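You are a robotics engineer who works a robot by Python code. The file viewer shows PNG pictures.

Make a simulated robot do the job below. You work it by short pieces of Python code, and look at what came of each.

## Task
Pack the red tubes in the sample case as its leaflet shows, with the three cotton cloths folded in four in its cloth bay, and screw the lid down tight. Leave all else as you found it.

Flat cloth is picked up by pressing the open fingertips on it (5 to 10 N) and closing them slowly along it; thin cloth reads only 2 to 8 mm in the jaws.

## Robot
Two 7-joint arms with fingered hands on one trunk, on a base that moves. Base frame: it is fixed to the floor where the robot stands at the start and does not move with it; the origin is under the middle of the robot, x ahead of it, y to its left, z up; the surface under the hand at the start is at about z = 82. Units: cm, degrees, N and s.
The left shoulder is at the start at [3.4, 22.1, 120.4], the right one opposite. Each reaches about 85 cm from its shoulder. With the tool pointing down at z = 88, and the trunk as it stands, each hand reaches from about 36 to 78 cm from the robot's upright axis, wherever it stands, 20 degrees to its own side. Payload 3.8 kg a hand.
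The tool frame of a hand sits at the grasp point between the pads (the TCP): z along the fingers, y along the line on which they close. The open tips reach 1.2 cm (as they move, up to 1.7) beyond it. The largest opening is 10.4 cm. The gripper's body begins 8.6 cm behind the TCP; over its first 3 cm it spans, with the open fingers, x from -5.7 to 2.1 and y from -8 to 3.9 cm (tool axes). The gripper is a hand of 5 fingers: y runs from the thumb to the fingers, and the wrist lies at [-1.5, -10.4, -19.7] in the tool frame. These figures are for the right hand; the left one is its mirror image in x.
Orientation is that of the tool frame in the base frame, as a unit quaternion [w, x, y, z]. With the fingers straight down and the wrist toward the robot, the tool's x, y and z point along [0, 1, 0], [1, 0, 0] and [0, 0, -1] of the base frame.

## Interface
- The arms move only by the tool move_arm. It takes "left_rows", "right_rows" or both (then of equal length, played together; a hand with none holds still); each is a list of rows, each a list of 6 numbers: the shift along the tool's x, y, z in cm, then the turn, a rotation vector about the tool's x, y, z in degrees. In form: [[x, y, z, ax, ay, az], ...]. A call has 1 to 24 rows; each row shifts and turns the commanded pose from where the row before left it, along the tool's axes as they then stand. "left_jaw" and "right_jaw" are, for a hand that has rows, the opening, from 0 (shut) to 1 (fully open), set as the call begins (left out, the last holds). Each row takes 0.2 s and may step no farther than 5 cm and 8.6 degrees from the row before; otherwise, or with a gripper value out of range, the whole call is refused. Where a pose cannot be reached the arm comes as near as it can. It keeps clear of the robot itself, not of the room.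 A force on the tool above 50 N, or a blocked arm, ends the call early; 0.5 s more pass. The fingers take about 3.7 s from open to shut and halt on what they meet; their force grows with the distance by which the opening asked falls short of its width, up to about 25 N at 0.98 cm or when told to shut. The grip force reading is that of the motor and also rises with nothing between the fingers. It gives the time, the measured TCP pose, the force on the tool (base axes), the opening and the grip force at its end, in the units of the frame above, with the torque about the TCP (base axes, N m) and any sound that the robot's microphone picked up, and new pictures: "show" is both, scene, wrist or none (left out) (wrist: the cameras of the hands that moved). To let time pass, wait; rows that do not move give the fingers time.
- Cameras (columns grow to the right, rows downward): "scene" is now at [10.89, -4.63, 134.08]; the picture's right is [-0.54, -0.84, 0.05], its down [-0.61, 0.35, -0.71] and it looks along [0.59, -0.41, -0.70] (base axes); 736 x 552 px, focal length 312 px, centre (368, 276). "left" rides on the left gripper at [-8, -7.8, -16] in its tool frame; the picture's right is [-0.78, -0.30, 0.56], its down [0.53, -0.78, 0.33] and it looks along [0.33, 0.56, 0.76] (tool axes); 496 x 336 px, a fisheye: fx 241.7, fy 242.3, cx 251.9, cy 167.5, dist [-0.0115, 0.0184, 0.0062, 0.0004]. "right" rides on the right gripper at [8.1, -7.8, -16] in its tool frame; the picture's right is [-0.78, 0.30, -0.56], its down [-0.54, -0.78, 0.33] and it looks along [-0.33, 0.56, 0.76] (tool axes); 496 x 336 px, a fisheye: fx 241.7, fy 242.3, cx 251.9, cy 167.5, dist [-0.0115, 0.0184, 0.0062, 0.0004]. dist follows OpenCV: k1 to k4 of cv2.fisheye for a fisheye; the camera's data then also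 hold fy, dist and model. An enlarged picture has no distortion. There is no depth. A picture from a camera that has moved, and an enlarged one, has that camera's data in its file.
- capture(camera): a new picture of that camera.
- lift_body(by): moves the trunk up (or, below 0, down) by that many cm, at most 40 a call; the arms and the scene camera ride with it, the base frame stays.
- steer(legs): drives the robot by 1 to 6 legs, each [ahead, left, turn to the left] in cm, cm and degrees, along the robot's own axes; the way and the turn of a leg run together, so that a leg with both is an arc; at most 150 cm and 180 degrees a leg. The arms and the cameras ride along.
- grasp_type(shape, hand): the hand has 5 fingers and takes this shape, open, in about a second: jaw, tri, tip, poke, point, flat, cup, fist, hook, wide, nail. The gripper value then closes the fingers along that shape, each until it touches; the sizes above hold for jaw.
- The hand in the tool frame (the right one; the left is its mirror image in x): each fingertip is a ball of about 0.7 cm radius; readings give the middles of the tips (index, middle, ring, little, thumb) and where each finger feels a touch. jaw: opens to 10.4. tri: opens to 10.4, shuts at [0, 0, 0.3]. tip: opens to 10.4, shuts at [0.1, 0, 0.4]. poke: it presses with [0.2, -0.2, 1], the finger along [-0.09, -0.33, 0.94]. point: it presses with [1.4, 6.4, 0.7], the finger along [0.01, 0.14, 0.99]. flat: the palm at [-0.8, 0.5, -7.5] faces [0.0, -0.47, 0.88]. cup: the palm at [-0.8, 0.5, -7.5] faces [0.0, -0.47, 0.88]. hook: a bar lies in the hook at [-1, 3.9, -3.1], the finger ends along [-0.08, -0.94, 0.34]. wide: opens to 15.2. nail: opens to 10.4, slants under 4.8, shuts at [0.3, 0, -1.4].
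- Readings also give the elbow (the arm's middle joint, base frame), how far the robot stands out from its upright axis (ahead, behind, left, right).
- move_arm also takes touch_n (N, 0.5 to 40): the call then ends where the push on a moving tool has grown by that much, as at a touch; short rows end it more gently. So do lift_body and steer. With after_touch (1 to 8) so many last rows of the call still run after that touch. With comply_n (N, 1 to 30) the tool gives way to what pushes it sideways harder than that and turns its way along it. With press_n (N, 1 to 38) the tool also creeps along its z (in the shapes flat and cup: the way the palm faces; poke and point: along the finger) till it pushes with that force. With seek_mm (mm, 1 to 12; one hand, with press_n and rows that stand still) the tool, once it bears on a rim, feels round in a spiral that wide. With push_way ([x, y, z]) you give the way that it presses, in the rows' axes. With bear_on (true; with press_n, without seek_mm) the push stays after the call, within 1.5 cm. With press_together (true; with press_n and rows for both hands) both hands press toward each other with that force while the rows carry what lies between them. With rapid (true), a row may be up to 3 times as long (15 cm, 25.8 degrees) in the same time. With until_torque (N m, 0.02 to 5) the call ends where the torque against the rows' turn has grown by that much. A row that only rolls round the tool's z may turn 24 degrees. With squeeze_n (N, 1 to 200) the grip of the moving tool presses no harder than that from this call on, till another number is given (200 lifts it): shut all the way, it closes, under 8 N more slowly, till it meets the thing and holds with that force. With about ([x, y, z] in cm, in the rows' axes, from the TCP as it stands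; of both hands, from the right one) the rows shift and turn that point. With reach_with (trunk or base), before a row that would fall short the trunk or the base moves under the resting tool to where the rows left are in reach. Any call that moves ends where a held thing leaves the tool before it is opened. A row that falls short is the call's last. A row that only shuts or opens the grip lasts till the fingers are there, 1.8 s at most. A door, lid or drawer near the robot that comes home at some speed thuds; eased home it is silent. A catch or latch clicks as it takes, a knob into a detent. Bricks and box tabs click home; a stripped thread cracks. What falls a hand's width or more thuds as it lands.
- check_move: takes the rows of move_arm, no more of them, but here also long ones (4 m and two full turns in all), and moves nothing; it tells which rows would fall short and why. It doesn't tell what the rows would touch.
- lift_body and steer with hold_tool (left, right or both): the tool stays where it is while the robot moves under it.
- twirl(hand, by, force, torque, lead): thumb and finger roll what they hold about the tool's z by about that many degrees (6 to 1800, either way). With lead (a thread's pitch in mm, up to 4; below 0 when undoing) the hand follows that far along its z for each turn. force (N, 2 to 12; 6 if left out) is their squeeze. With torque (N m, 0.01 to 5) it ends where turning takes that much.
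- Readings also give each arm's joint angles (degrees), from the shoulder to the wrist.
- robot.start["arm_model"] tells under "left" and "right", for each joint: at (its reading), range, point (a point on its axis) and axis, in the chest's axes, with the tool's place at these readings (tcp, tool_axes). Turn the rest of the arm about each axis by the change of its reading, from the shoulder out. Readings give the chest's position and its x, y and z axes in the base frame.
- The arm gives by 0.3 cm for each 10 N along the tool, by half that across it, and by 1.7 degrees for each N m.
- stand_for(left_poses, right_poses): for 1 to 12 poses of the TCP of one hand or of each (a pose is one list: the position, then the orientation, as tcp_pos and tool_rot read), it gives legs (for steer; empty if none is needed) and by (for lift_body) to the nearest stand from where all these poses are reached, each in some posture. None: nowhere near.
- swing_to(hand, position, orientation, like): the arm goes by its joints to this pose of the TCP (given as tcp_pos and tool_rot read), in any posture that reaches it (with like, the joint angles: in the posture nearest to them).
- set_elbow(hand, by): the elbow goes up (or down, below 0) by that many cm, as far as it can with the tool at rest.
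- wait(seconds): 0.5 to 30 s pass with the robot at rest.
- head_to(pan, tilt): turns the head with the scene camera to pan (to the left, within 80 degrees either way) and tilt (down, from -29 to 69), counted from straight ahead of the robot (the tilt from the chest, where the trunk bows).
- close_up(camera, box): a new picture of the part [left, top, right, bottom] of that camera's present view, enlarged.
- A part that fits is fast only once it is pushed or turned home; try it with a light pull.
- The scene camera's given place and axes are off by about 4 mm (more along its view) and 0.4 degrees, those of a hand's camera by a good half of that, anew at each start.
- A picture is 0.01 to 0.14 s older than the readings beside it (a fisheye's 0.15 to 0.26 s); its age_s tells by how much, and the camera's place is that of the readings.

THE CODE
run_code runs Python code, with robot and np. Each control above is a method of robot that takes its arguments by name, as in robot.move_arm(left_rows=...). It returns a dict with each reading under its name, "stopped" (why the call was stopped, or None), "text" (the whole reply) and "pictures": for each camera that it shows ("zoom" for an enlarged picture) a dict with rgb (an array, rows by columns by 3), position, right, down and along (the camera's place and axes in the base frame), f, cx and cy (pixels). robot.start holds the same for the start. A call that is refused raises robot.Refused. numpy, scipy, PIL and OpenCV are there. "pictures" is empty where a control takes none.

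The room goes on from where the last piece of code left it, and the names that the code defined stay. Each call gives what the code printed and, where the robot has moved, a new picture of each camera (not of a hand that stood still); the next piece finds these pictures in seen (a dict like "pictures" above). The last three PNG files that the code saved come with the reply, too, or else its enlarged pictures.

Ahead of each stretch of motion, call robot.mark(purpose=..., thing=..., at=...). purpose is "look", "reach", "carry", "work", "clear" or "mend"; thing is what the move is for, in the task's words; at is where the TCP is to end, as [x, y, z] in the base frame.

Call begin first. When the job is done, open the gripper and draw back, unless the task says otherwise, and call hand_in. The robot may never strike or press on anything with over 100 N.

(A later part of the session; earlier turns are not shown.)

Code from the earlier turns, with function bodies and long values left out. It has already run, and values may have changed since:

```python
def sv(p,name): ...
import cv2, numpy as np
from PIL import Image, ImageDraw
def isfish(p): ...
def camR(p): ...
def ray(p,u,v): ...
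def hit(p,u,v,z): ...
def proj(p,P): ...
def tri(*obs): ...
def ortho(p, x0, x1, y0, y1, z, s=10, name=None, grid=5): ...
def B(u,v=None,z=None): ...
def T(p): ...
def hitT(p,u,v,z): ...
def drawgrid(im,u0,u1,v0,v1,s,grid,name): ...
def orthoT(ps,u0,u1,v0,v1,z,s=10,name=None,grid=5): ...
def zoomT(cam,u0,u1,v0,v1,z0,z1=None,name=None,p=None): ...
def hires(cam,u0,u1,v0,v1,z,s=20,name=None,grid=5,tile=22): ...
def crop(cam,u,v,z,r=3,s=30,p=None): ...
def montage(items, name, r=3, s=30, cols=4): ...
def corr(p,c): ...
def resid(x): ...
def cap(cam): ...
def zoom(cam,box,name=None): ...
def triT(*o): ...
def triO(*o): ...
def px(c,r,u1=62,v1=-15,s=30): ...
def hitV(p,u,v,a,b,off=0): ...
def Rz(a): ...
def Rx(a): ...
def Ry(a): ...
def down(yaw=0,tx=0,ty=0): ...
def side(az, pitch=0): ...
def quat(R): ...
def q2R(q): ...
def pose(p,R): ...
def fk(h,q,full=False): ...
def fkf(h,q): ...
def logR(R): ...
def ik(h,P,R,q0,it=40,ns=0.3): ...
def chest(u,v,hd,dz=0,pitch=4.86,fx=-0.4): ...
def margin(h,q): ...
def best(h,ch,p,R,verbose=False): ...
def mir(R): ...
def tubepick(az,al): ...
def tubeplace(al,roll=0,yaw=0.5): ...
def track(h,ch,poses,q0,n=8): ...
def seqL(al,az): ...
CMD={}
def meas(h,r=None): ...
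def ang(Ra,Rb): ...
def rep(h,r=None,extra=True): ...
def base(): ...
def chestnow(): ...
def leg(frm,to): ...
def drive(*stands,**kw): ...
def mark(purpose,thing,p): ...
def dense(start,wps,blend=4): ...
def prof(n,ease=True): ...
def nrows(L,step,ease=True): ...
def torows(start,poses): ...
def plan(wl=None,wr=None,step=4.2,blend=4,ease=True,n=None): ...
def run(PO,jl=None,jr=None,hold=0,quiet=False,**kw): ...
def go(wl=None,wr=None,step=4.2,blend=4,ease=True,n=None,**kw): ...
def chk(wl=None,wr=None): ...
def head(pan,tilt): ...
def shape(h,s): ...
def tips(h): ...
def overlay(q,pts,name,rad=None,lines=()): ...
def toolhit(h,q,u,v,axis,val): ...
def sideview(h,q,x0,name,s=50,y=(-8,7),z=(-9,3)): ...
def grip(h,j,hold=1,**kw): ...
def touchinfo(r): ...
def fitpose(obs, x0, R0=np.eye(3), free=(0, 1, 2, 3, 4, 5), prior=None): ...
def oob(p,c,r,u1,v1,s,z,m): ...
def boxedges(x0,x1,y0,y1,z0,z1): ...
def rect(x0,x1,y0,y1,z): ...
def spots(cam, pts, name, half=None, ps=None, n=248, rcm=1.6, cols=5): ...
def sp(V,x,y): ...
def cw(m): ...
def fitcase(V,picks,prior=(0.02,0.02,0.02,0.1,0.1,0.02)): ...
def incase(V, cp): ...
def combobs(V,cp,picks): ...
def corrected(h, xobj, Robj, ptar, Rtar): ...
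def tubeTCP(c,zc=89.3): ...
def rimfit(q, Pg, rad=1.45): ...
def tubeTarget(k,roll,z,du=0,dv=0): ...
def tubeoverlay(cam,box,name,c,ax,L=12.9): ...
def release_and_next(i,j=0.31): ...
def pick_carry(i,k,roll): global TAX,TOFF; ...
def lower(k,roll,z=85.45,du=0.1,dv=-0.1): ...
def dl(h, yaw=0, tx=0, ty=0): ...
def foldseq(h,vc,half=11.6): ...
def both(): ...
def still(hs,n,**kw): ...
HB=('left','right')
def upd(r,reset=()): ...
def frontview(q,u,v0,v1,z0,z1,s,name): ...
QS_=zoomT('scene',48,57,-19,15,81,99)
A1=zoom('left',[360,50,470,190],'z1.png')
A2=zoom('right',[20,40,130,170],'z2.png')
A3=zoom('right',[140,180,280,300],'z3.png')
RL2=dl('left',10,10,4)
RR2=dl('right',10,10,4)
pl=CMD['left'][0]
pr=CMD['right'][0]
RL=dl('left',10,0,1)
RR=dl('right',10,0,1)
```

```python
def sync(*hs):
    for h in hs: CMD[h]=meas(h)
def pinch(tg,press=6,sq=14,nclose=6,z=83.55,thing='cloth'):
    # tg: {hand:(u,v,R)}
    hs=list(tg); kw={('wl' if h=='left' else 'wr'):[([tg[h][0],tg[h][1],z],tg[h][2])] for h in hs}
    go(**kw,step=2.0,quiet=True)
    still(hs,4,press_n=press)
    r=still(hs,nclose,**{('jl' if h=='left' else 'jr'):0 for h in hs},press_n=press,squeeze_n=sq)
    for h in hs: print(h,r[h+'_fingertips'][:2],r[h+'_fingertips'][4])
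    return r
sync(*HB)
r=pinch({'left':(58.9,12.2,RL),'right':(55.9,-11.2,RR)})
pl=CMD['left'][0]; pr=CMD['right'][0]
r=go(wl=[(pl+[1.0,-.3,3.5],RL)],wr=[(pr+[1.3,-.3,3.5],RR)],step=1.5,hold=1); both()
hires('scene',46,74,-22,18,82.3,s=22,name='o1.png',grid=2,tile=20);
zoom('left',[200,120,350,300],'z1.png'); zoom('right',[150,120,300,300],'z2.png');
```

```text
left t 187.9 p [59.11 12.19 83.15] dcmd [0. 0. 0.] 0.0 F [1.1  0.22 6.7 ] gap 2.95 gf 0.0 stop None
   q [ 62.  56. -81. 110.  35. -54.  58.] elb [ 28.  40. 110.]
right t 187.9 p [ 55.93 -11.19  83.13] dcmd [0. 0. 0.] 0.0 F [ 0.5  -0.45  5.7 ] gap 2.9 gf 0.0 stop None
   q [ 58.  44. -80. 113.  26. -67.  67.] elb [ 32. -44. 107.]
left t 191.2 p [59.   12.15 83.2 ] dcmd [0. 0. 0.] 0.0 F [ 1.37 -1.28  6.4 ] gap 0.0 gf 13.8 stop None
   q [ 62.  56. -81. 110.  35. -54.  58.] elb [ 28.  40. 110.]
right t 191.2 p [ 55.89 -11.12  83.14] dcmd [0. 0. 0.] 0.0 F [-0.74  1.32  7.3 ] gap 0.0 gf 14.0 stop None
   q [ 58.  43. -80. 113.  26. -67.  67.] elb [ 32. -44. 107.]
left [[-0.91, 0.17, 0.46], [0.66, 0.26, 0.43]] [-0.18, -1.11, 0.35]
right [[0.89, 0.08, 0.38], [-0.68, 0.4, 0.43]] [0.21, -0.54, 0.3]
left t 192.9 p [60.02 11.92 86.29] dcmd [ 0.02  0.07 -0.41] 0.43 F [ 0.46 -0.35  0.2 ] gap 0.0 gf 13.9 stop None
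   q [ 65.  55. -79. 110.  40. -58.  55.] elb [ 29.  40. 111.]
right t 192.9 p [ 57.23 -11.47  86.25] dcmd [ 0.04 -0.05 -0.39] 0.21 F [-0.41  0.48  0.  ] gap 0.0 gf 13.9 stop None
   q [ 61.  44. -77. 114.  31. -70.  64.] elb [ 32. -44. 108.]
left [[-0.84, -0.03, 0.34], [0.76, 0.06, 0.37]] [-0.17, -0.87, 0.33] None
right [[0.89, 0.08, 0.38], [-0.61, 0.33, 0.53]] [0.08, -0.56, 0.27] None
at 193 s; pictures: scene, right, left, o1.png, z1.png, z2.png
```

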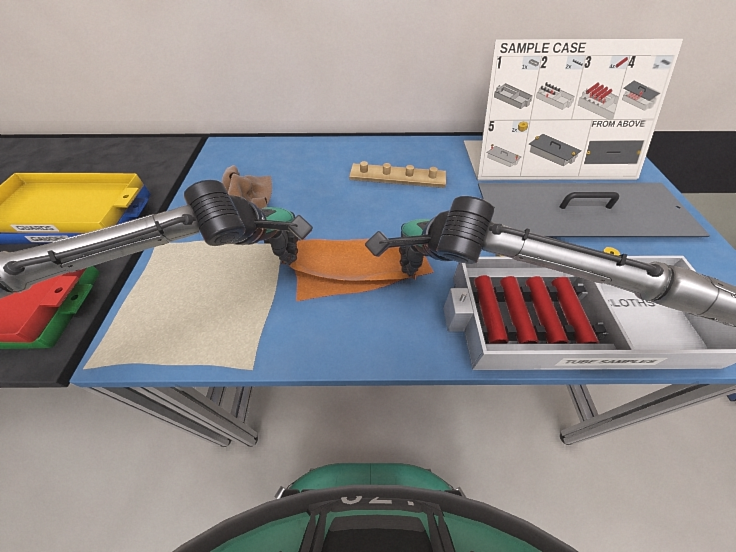

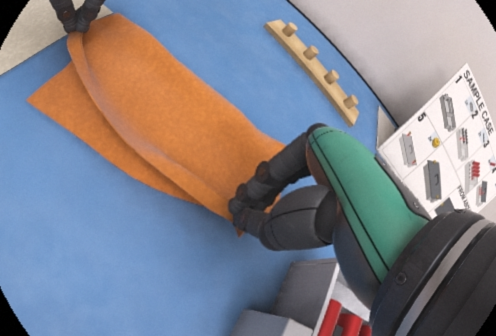

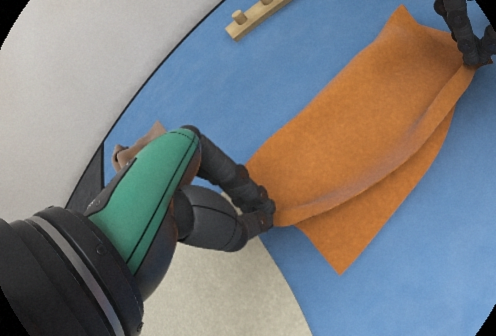

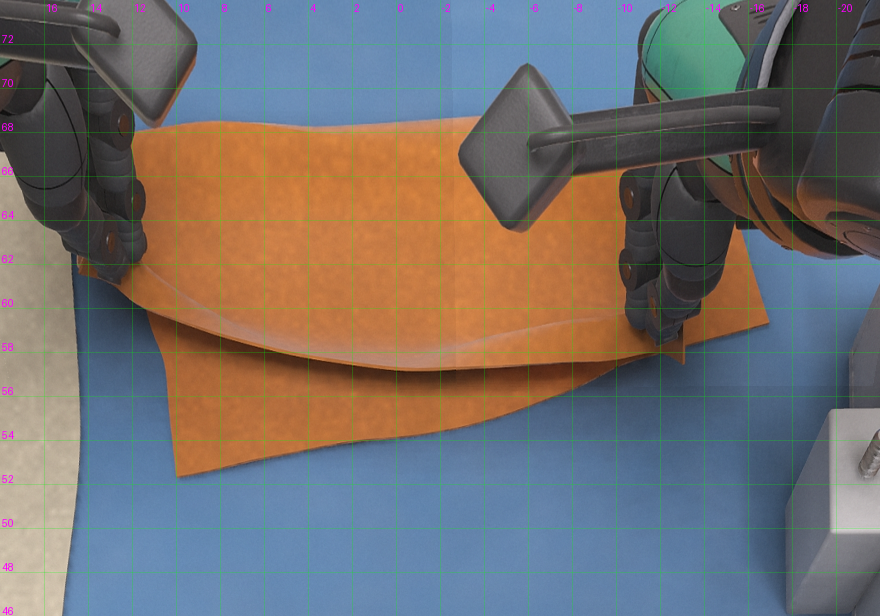

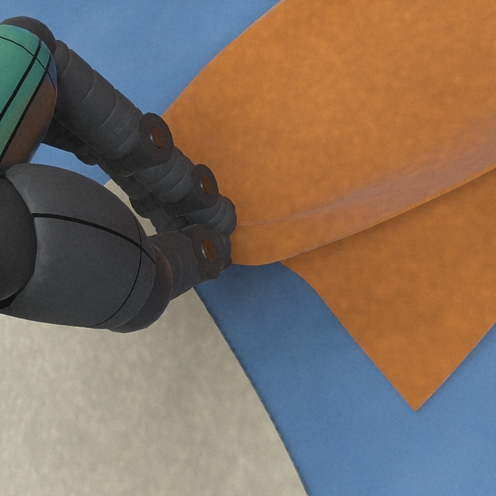

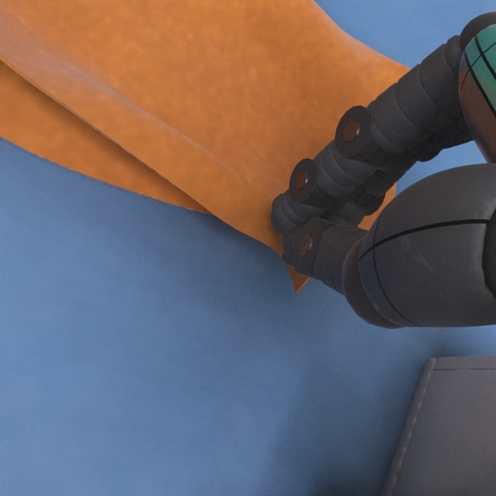

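```python
sync(*HB)
BLc=np.array([52.3,10.0]); BRc=np.array([59.3,-16.9]); e=(BRc-BLc)/np.linalg.norm(BRc-BLc); n=np.array([-e[1],e[0]]); print(e,n)
tl=BLc+2.15*e+2.4*n; tr=BRc-2.05*e+2.4*n; print(tl,tr,np.linalg.norm(tl-tr))
RL3=down(6); RR3=down(24)
mark('mend','orange cloth',[*tl,84.3])
r=go(wl=[([*(tl+10.2*n),93.3],RL3),([*(tl+3.0*n),88],RL3),([*(tl+1.0*n),85.6],RL3)],wr=[([*(tr+10.2*n),93.3],RR3),([*(tr+3.0*n),88],RR3),([*(tr+1.0*n),85.6],RR3)],step=2.2,blend=1.5,hold=1); both()
hires('scene',46,76,-22,18,82.3,s=22,name='o1.png',grid=2,tile=20);
hires('left',46,76,-22,18,82.3,s=22,name='o2.png',grid=2,tile=14);
hires('right',46,76,-22,18,82.3,s=22,name='o3.png',grid=2,tile=14);
```

```text
[ 0.25 -0.97] [0.97 0.25]
[55.16  8.52] [ 61.11 -14.31] 23.59586300153316
left t 196.3 p [56.15  8.72 85.66] dcmd [ 0.02 -0.06  0.06] 0.2 F [ 0.06 -0.41  0.5 ] gap 0.0 gf 13.9 stop None
   q [ 62.  49. -80. 117.  28. -77.  79.] elb [ 31.  38. 109.]
right t 196.3 p [ 62.03 -14.04  85.61] dcmd [-0.04  0.02  0.01] 0.47 F [-0.22  0.02  0.2 ] gap 0.0 gf 13.9 stop None
   q [ 63.  46. -76. 102.  45. -54.  39.] elb [ 32. -45. 109.]
left [[-0.84, -0.03, 0.34], [0.76, 0.06, 0.37]] [-0.17, -0.87, 0.33] None
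right [[0.89, 0.08, 0.38], [-0.61, 0.33, 0.53]] [0.17, -0.45, 0.3] None
at 196 s; pictures: scene, right, left, o1.png, o2.png, o3.png
```

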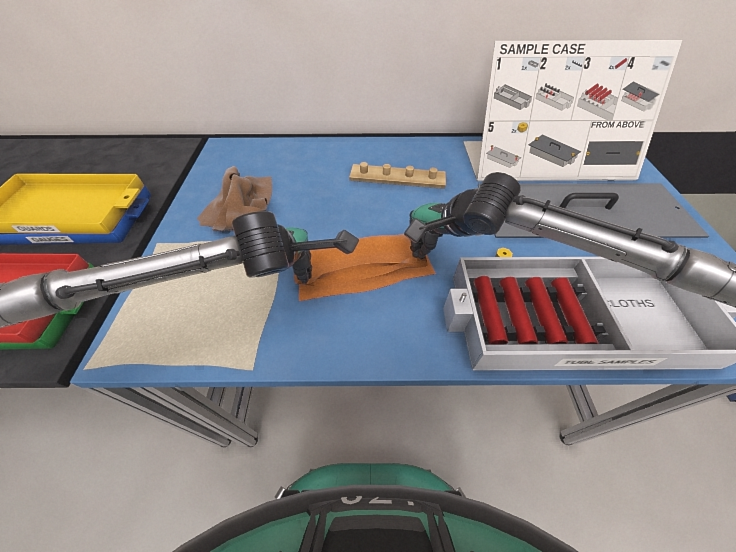

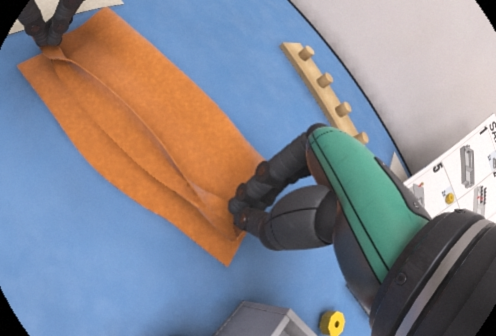

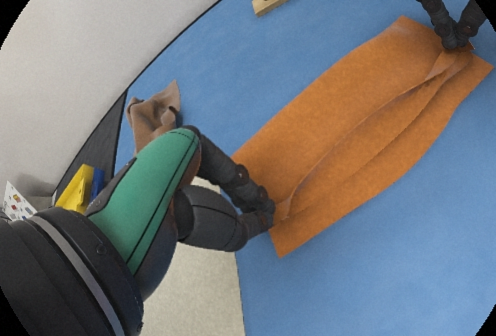

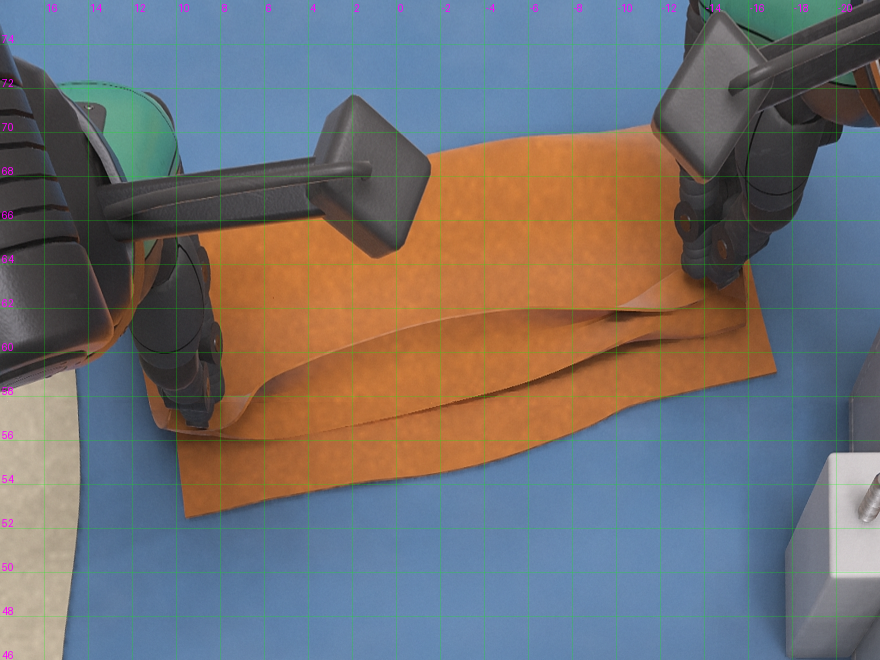

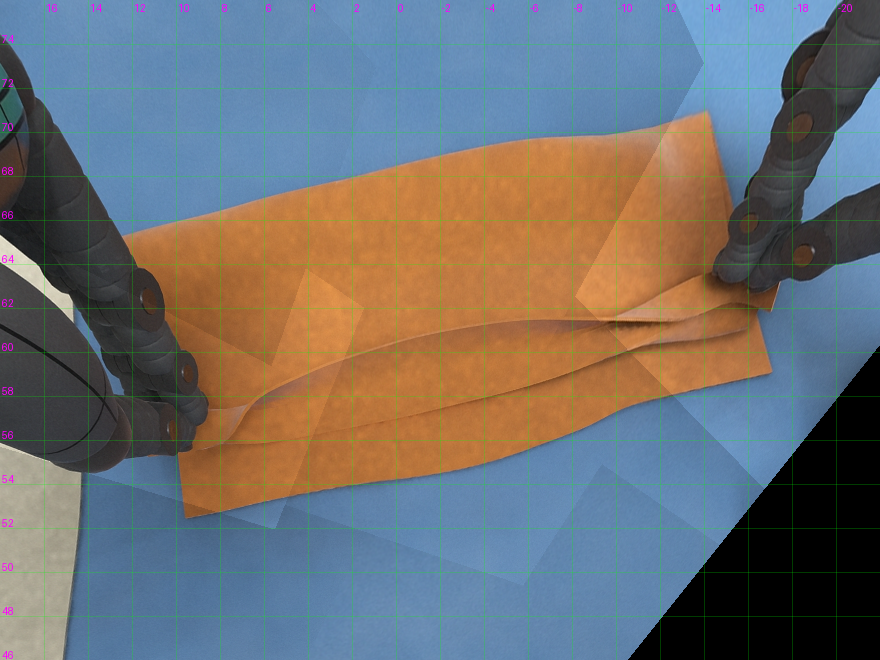

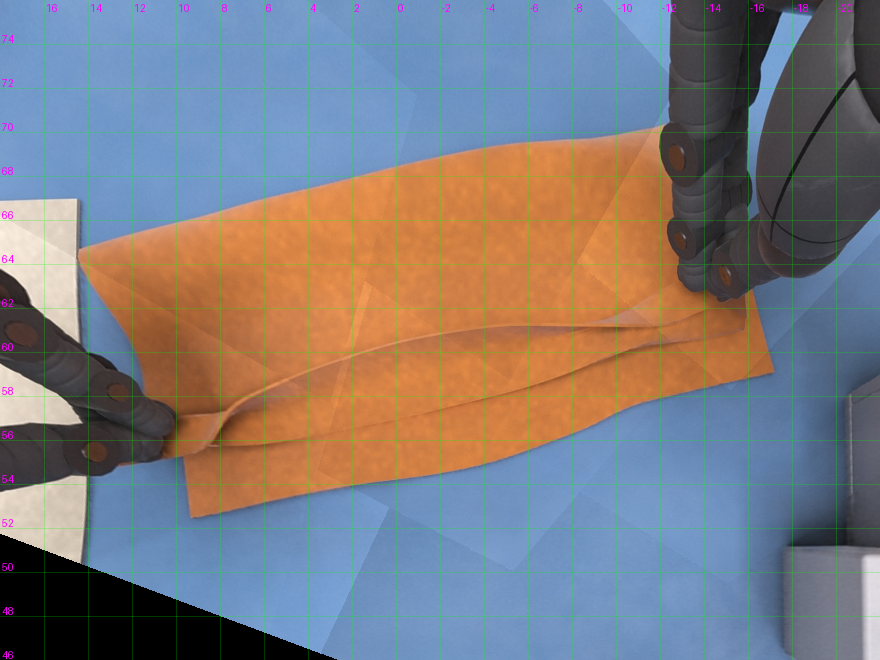

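```python
BLc=np.array([52.5,9.6]); BRc=np.array([59.1,-17.1]); e=(BRc-BLc)/np.linalg.norm(BRc-BLc); n=np.array([-e[1],e[0]])
def arcwp(c0,R,pts): return [([*(c0+d*n),z],R) for d,z in pts]
l0=BLc+1.55*e; r0=BRc-1.55*e; print(np.linalg.norm(l0-r0))
A=[(7,92),(12.5,97),(16,95.8),(17.5,94)]
r=go(wl=arcwp(l0,RL3,A),wr=arcwp(r0,RR3,A),step=2.2,blend=2,hold=1); both()
zoomT('scene',50,76,-20,16,82,96,name='z1.png'); zoom('left',[230,20,496,336],'z2.png'); zoom('right',[0,0,270,300],'z3.png');
```

```text
24.40363612324742
left t 199.4 p [69.84 12.27 93.99] dcmd [-0.02 -0.02 -0.01] 0.2 F [ 0.19 -0.46  0.  ] gap 0.0 gf 13.9 stop None
   q [ 75.  41. -74.  92.  44. -72.  58.] elb [ 35.  35. 113.]
right t 199.4 p [ 75.69 -11.38  93.91] dcmd [-0.03  0.01 -0.09] 0.27 F [-0.48  0.67  0.  ] gap 0.0 gf 14.0 stop None
   q [ 77.  24. -71.  66.  60. -58.  18.] elb [ 40. -36. 113.]
left [[-0.84, -0.03, 0.34], [0.76, 0.06, 0.37]] [-0.17, -0.87, 0.33] None
right [[0.89, 0.08, 0.38], [-0.72, 0.39, 0.39]] [0.17, -0.45, 0.3] None
at 199 s; pictures: scene, right, left, z1.png, z2.png, z3.png
```

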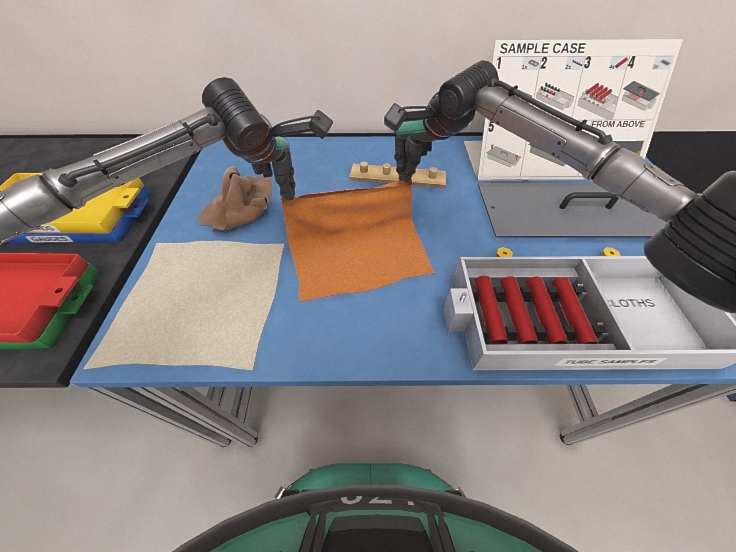

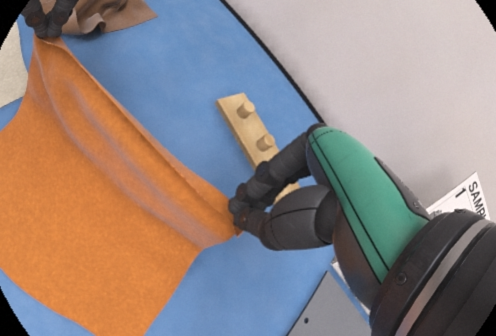

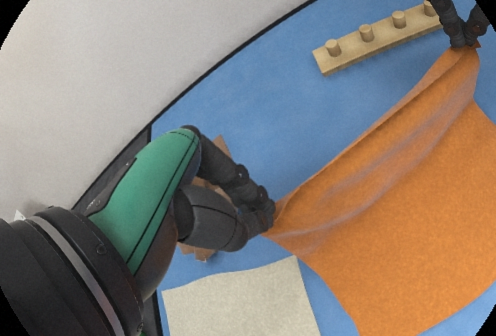

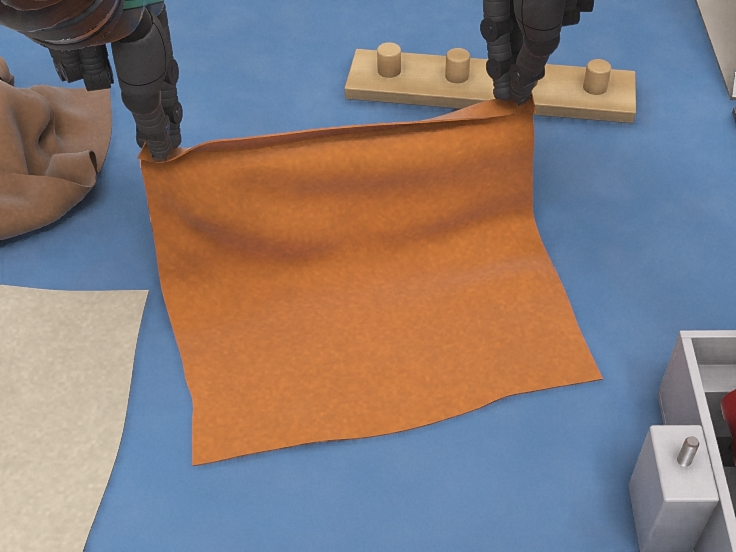

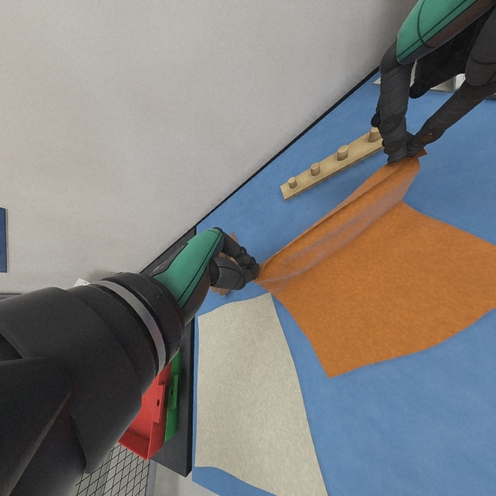

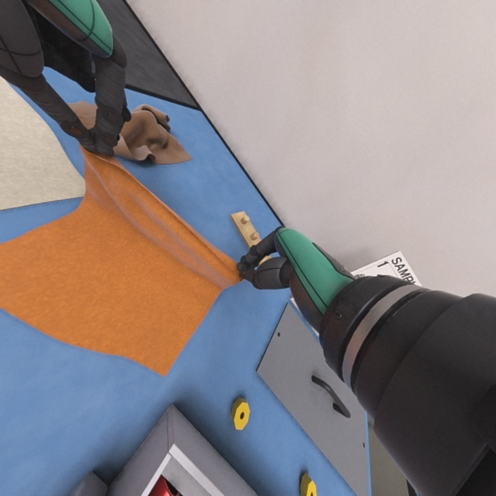

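```python
hires('scene',46,76,-22,18,82.2,s=22,name='o1.png',grid=2,tile=20)
def arc(c0,yaw,nn,dc,rad,ths,z0=83.6,tx0=0,tx1=-25):
    out=[]
    for t in ths:
        f=(t-ths[0])/(ths[-1]-ths[0]); a=np.radians(t)
        out.append(([*(c0+(dc+rad*np.cos(a))*nn),z0+rad*np.sin(a)*0.93],down(yaw,tx0+(tx1-tx0)*f)))
    return out
ths=[90,110,130,150,168]
wl=arc(l0,6,n,14,12.4,ths); wr=arc(r0,24,n,14,12.4,ths)
chk(wl=wl,wr=wr)
r=go(wl=wl,wr=wr,step=1.8,blend=2,hold=1); both()
hires('left',46,76,-22,18,82.3,s=22,name='o2.png',grid=2,tile=14);
hires('right',46,76,-22,18,82.3,s=22,name='o3.png',grid=2,tile=14);
```

```text
every row is in reach
left fingertips at the last pose, as now bent (base frame): [[53.8, -13.2, 85.8], [54.3, -11.8, 85.7], [51.5, -9.2, 91.9], [51.5, -7.9, 92.2], [53.3, -12.4, 85.4]]
right fingertips at the last pose, as now bent (base frame): [[50.8, -35.6, 85.7], [51.1, -37.2, 85.8], [47.5, -39.1, 91.8], [47.2, -40.4, 92.2], [50.3, -36.4, 85.5]]
left t 202.7 p [54.66  8.46 86.05] dcmd [-0.03 -0.08  0.05] 0.42 F [ 0.48 -0.67  0.3 ] gap 0.0 gf 14.5 stop None
   q [ 55.  51. -90. 126. -13. -81.  96.] elb [ 28.  39. 107.]
right t 202.7 p [ 60.46 -15.12  85.94] dcmd [-0.09  0.03 -0.06] 0.37 F [-0.07  0.19  0.9 ] gap 0.0 gf 14.3 stop None
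   q [ 42.  56. -68. 115.   2. -36.  64.] elb [ 25. -49. 107.]
left [[-0.84, -0.03, 0.34], [0.76, 0.06, 0.37]] [-0.17, -0.87, 0.33] None
right [[1.03, 0.19, 0.4], [-0.74, 0.25, 0.4]] [0.17, -0.45, 0.3] None
at 203 s; pictures: scene, right, left, o1.png, o2.png, o3.png
```

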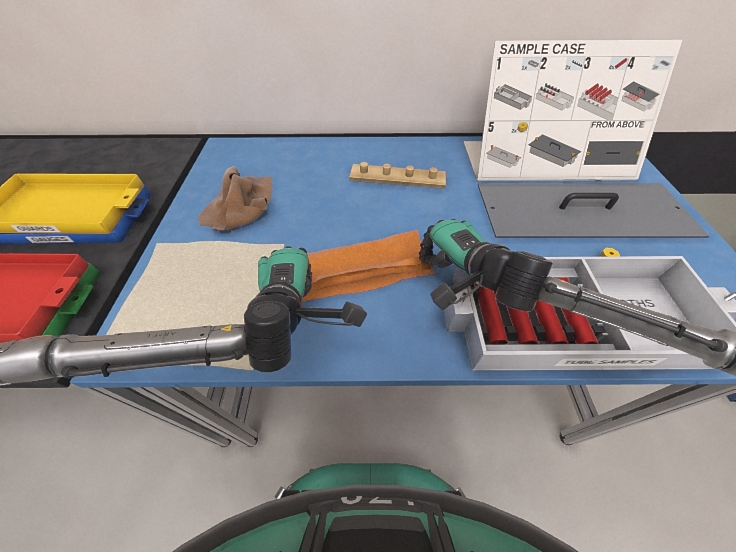

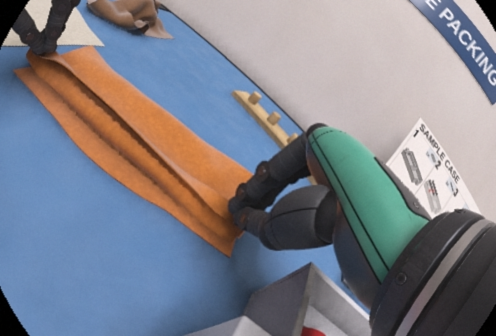

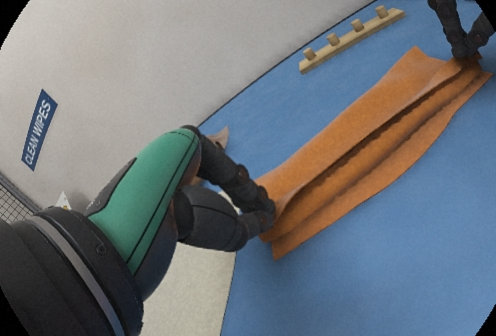

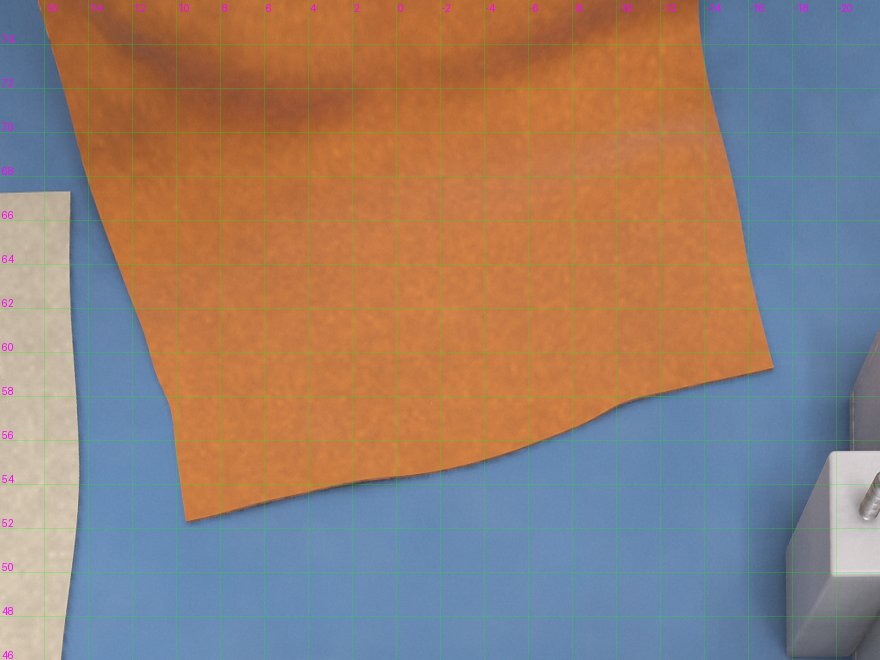

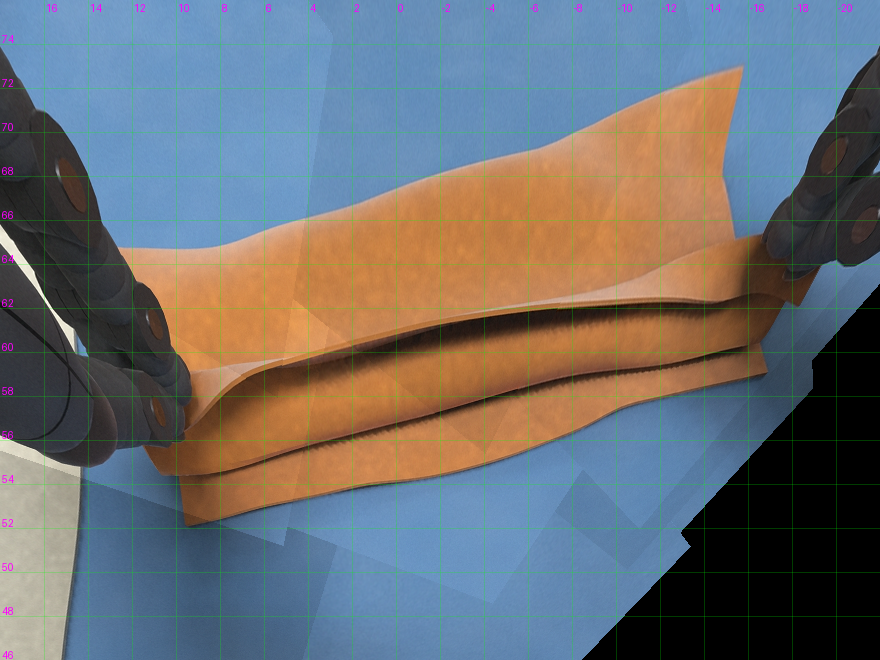

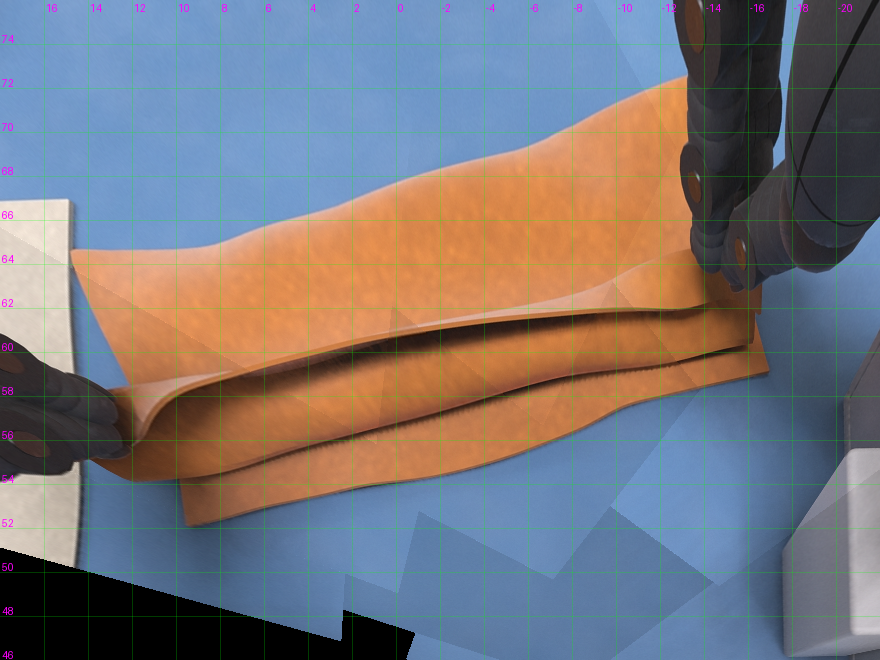

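```python
def wp(c0,yaw,pts,nn): return [([*(c0+d*nn),z],down(yaw,tx)) for d,z,tx in pts]
A=[(9,92.5,-12),(18,92.5,0),(21.5,89.5,0)]
A2=[(14,89.3,-8),(7,87.6,-15),(2.6,85.2,-20)]
chk(wl=wp(l0,6,A+A2,n),wr=wp(r0,24,A+A2,n))
r=go(wl=wp(l0,6,A,n),wr=wp(r0,24,A,n),step=2.6,blend=3)
r=go(wl=wp(l0,6,A2,n),wr=wp(r0,24,A2,n),step=1.8,blend=3,hold=1); both()
hires('scene',46,76,-22,18,82.3,s=22,name='o1.png',grid=2,tile=20)
hires('left',46,76,-22,18,82.3,s=22,name='o2.png',grid=2,tile=14);
hires('right',46,76,-22,18,82.3,s=22,name='o3.png',grid=2,tile=14);
```

```text
every row is in reach
left fingertips at the last pose, as now bent (base frame): [[54.5, -13.3, 85.0], [55.0, -11.9, 84.9], [52.8, -9.4, 91.3], [52.7, -8.1, 91.8], [53.9, -12.5, 84.7]]
right fingertips at the last pose, as now bent (base frame): [[51.6, -35.6, 84.9], [51.7, -37.3, 84.9], [48.8, -39.2, 91.3], [48.5, -40.4, 91.7], [51.0, -36.5, 84.8]]
left t 205.5 p [73.74 13.28 89.55] dcmd [-0.    0.02  0.05] 0.26 F [ 0.37 -0.93  0.6 ] gap 0.0 gf 13.9 stop None
   q [ 73.  36. -76.  78.  44. -63.  54.] elb [ 36.  33. 112.]
right t 205.5 p [ 79.59 -10.45  89.44] dcmd [-0.01 -0.01 -0.06] 0.35 F [-0.24  0.33  0.  ] gap 0.0 gf 14.4 stop None
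   q [ 77.  12. -73.  42.  65. -50.   6.] elb [ 41. -29. 113.]
left t 208.7 p [55.37  8.7  85.2 ] dcmd [-0.03 -0.02  0.  ] 0.46 F [ 0.43 -0.8   0.4 ] gap 0.0 gf 14.0 stop None
   q [ 55.  51. -88. 124.  -5. -78.  93.] elb [ 28.  39. 107.]
right t 208.7 p [ 61.2  -15.01  85.18] dcmd [-0.05 -0.03 -0.02] 0.23 F [-0.04  0.63  0.8 ] gap 0.0 gf 14.3 stop None
   q [ 49.  55. -72. 112.  11. -38.  60.] elb [ 27. -48. 107.]
left [[-0.84, -0.03, 0.34], [0.76, 0.06, 0.37]] [-0.17, -0.87, 0.33] None
right [[1.03, 0.19, 0.4], [-0.74, 0.25, 0.4]] [0.17, -0.45, 0.3] None
at 209 s; pictures: scene, right, left, o1.png, o2.png, o3.png
```

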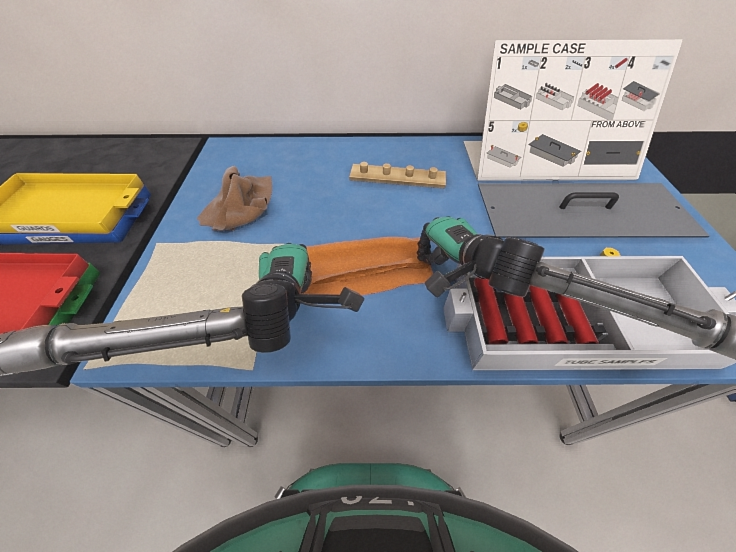

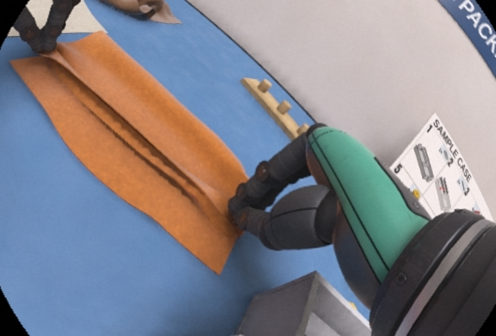

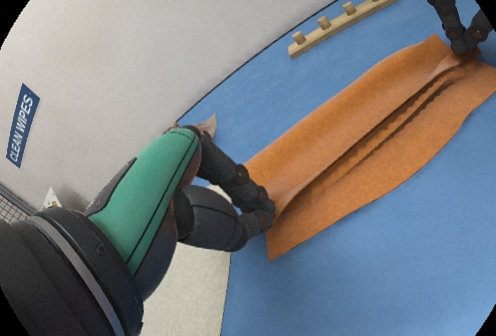

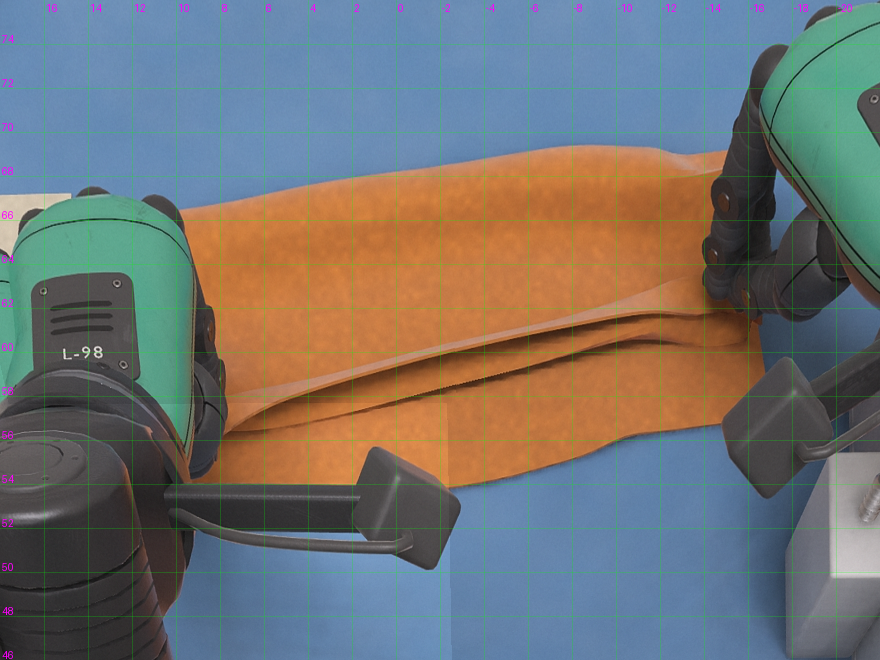

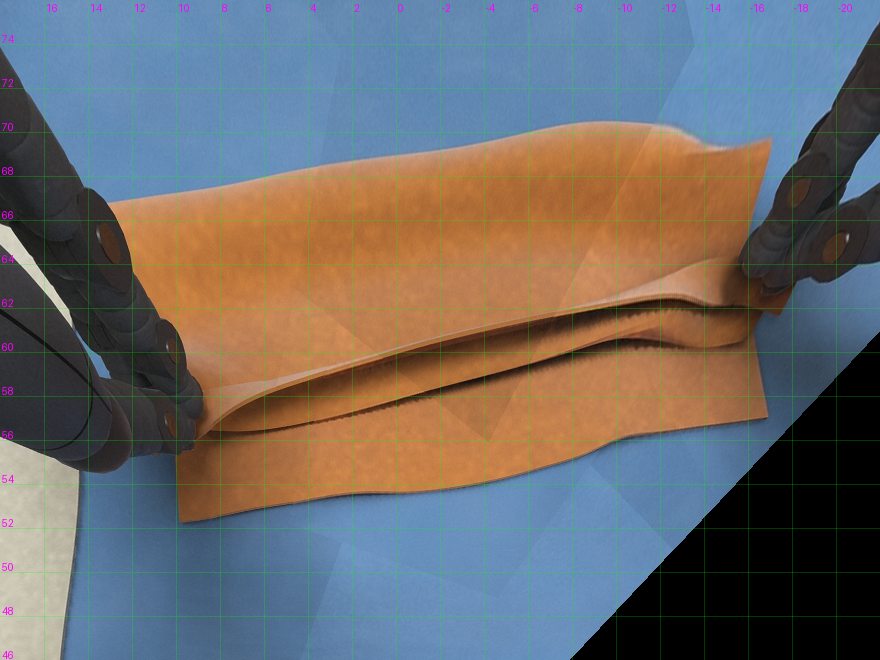

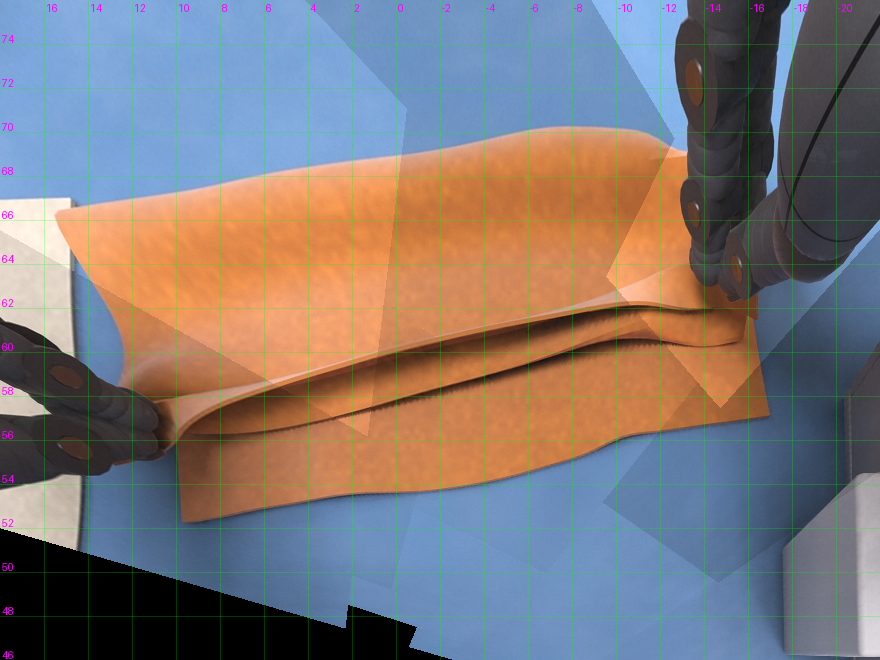

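```python
r=go(wl=[([53.7,8.4,84.1],down(2,-12))],wr=[([58.0,-15.2,84.1],down(10,-4))],step=1.2)
hires('left',46,76,-22,18,82.3,s=22,name='o2.png',grid=2,tile=14);
r=still(HB,1,jl=0.25,jr=0.25)
mark('clear','orange cloth',[54,12,93])
r=go(wl=[([53.4,8.4,88],down(2,-8)),([54,13,93],down(-15,0))],wr=[([57.8,-15.2,88],down(10,-4)),([58,-17,94],down(25,0))],step=3.2,blend=2,hold=1)
hires('scene',46,76,-22,18,82.3,s=22,name='o1.png',grid=2,tile=20)
hires('left',46,76,-22,18,82.3,s=22,name='o3.png',grid=2,tile=14);
```

```text
left t 212.0 p [53.64  8.42 84.14] dcmd [-0.06  0.02  0.04] 0.44 F [ 0.5  -0.45  0.7 ] gap 0.0 gf 13.7 stop None
   q [ 57.  53. -88. 125.   6. -74.  88.] elb [ 28.  39. 108.]
right t 212.0 p [ 58.04 -15.2   84.14] dcmd [ 0.04 -0.    0.04] 0.37 F [0.07 0.89 0.8 ] gap 0.0 gf 13.8 stop None
   q [ 52.  49. -72. 114.  24. -63.  62.] elb [ 29. -46. 107.]
left t 213.4 p [53.65  8.43 84.13] dcmd [-0.05  0.03  0.03] 0.44 F [ 0.26 -0.11  0.1 ] gap 2.75 gf 0.0 stop None
   q [ 57.  53. -88. 125.   6. -74.  88.] elb [ 28.  39. 108.]
right t 213.4 p [ 58.01 -15.2   84.09] dcmd [ 0.01 -0.   -0.01] 0.37 F [-0.3  0.2  0.2] gap 2.62 gf 0.0 stop None
   q [ 52.  49. -72. 114.  24. -63.  62.] elb [ 29. -46. 107.]
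left t 215.3 p [54.02 12.94 93.12] dcmd [ 0.02 -0.06  0.12] 0.31 F [ 0.63  0.04 -0.1 ] gap 2.75 gf 0.1 stop None
   q [ 70.  67. -77. 128.  47. -63.  53.] elb [ 25.  44. 115.]
right t 215.3 p [ 58.01 -16.99  93.99] dcmd [ 0.01  0.01 -0.01] 0.17 F [-0.54  0.54 -0.2 ] gap 2.62 gf 0.0 stop None
   q [ 64.  56. -66. 118.  52. -64.  37.] elb [ 29. -49. 112.]
at 215 s; pictures: scene, right, left, o2.png, o1.png, o3.png
```

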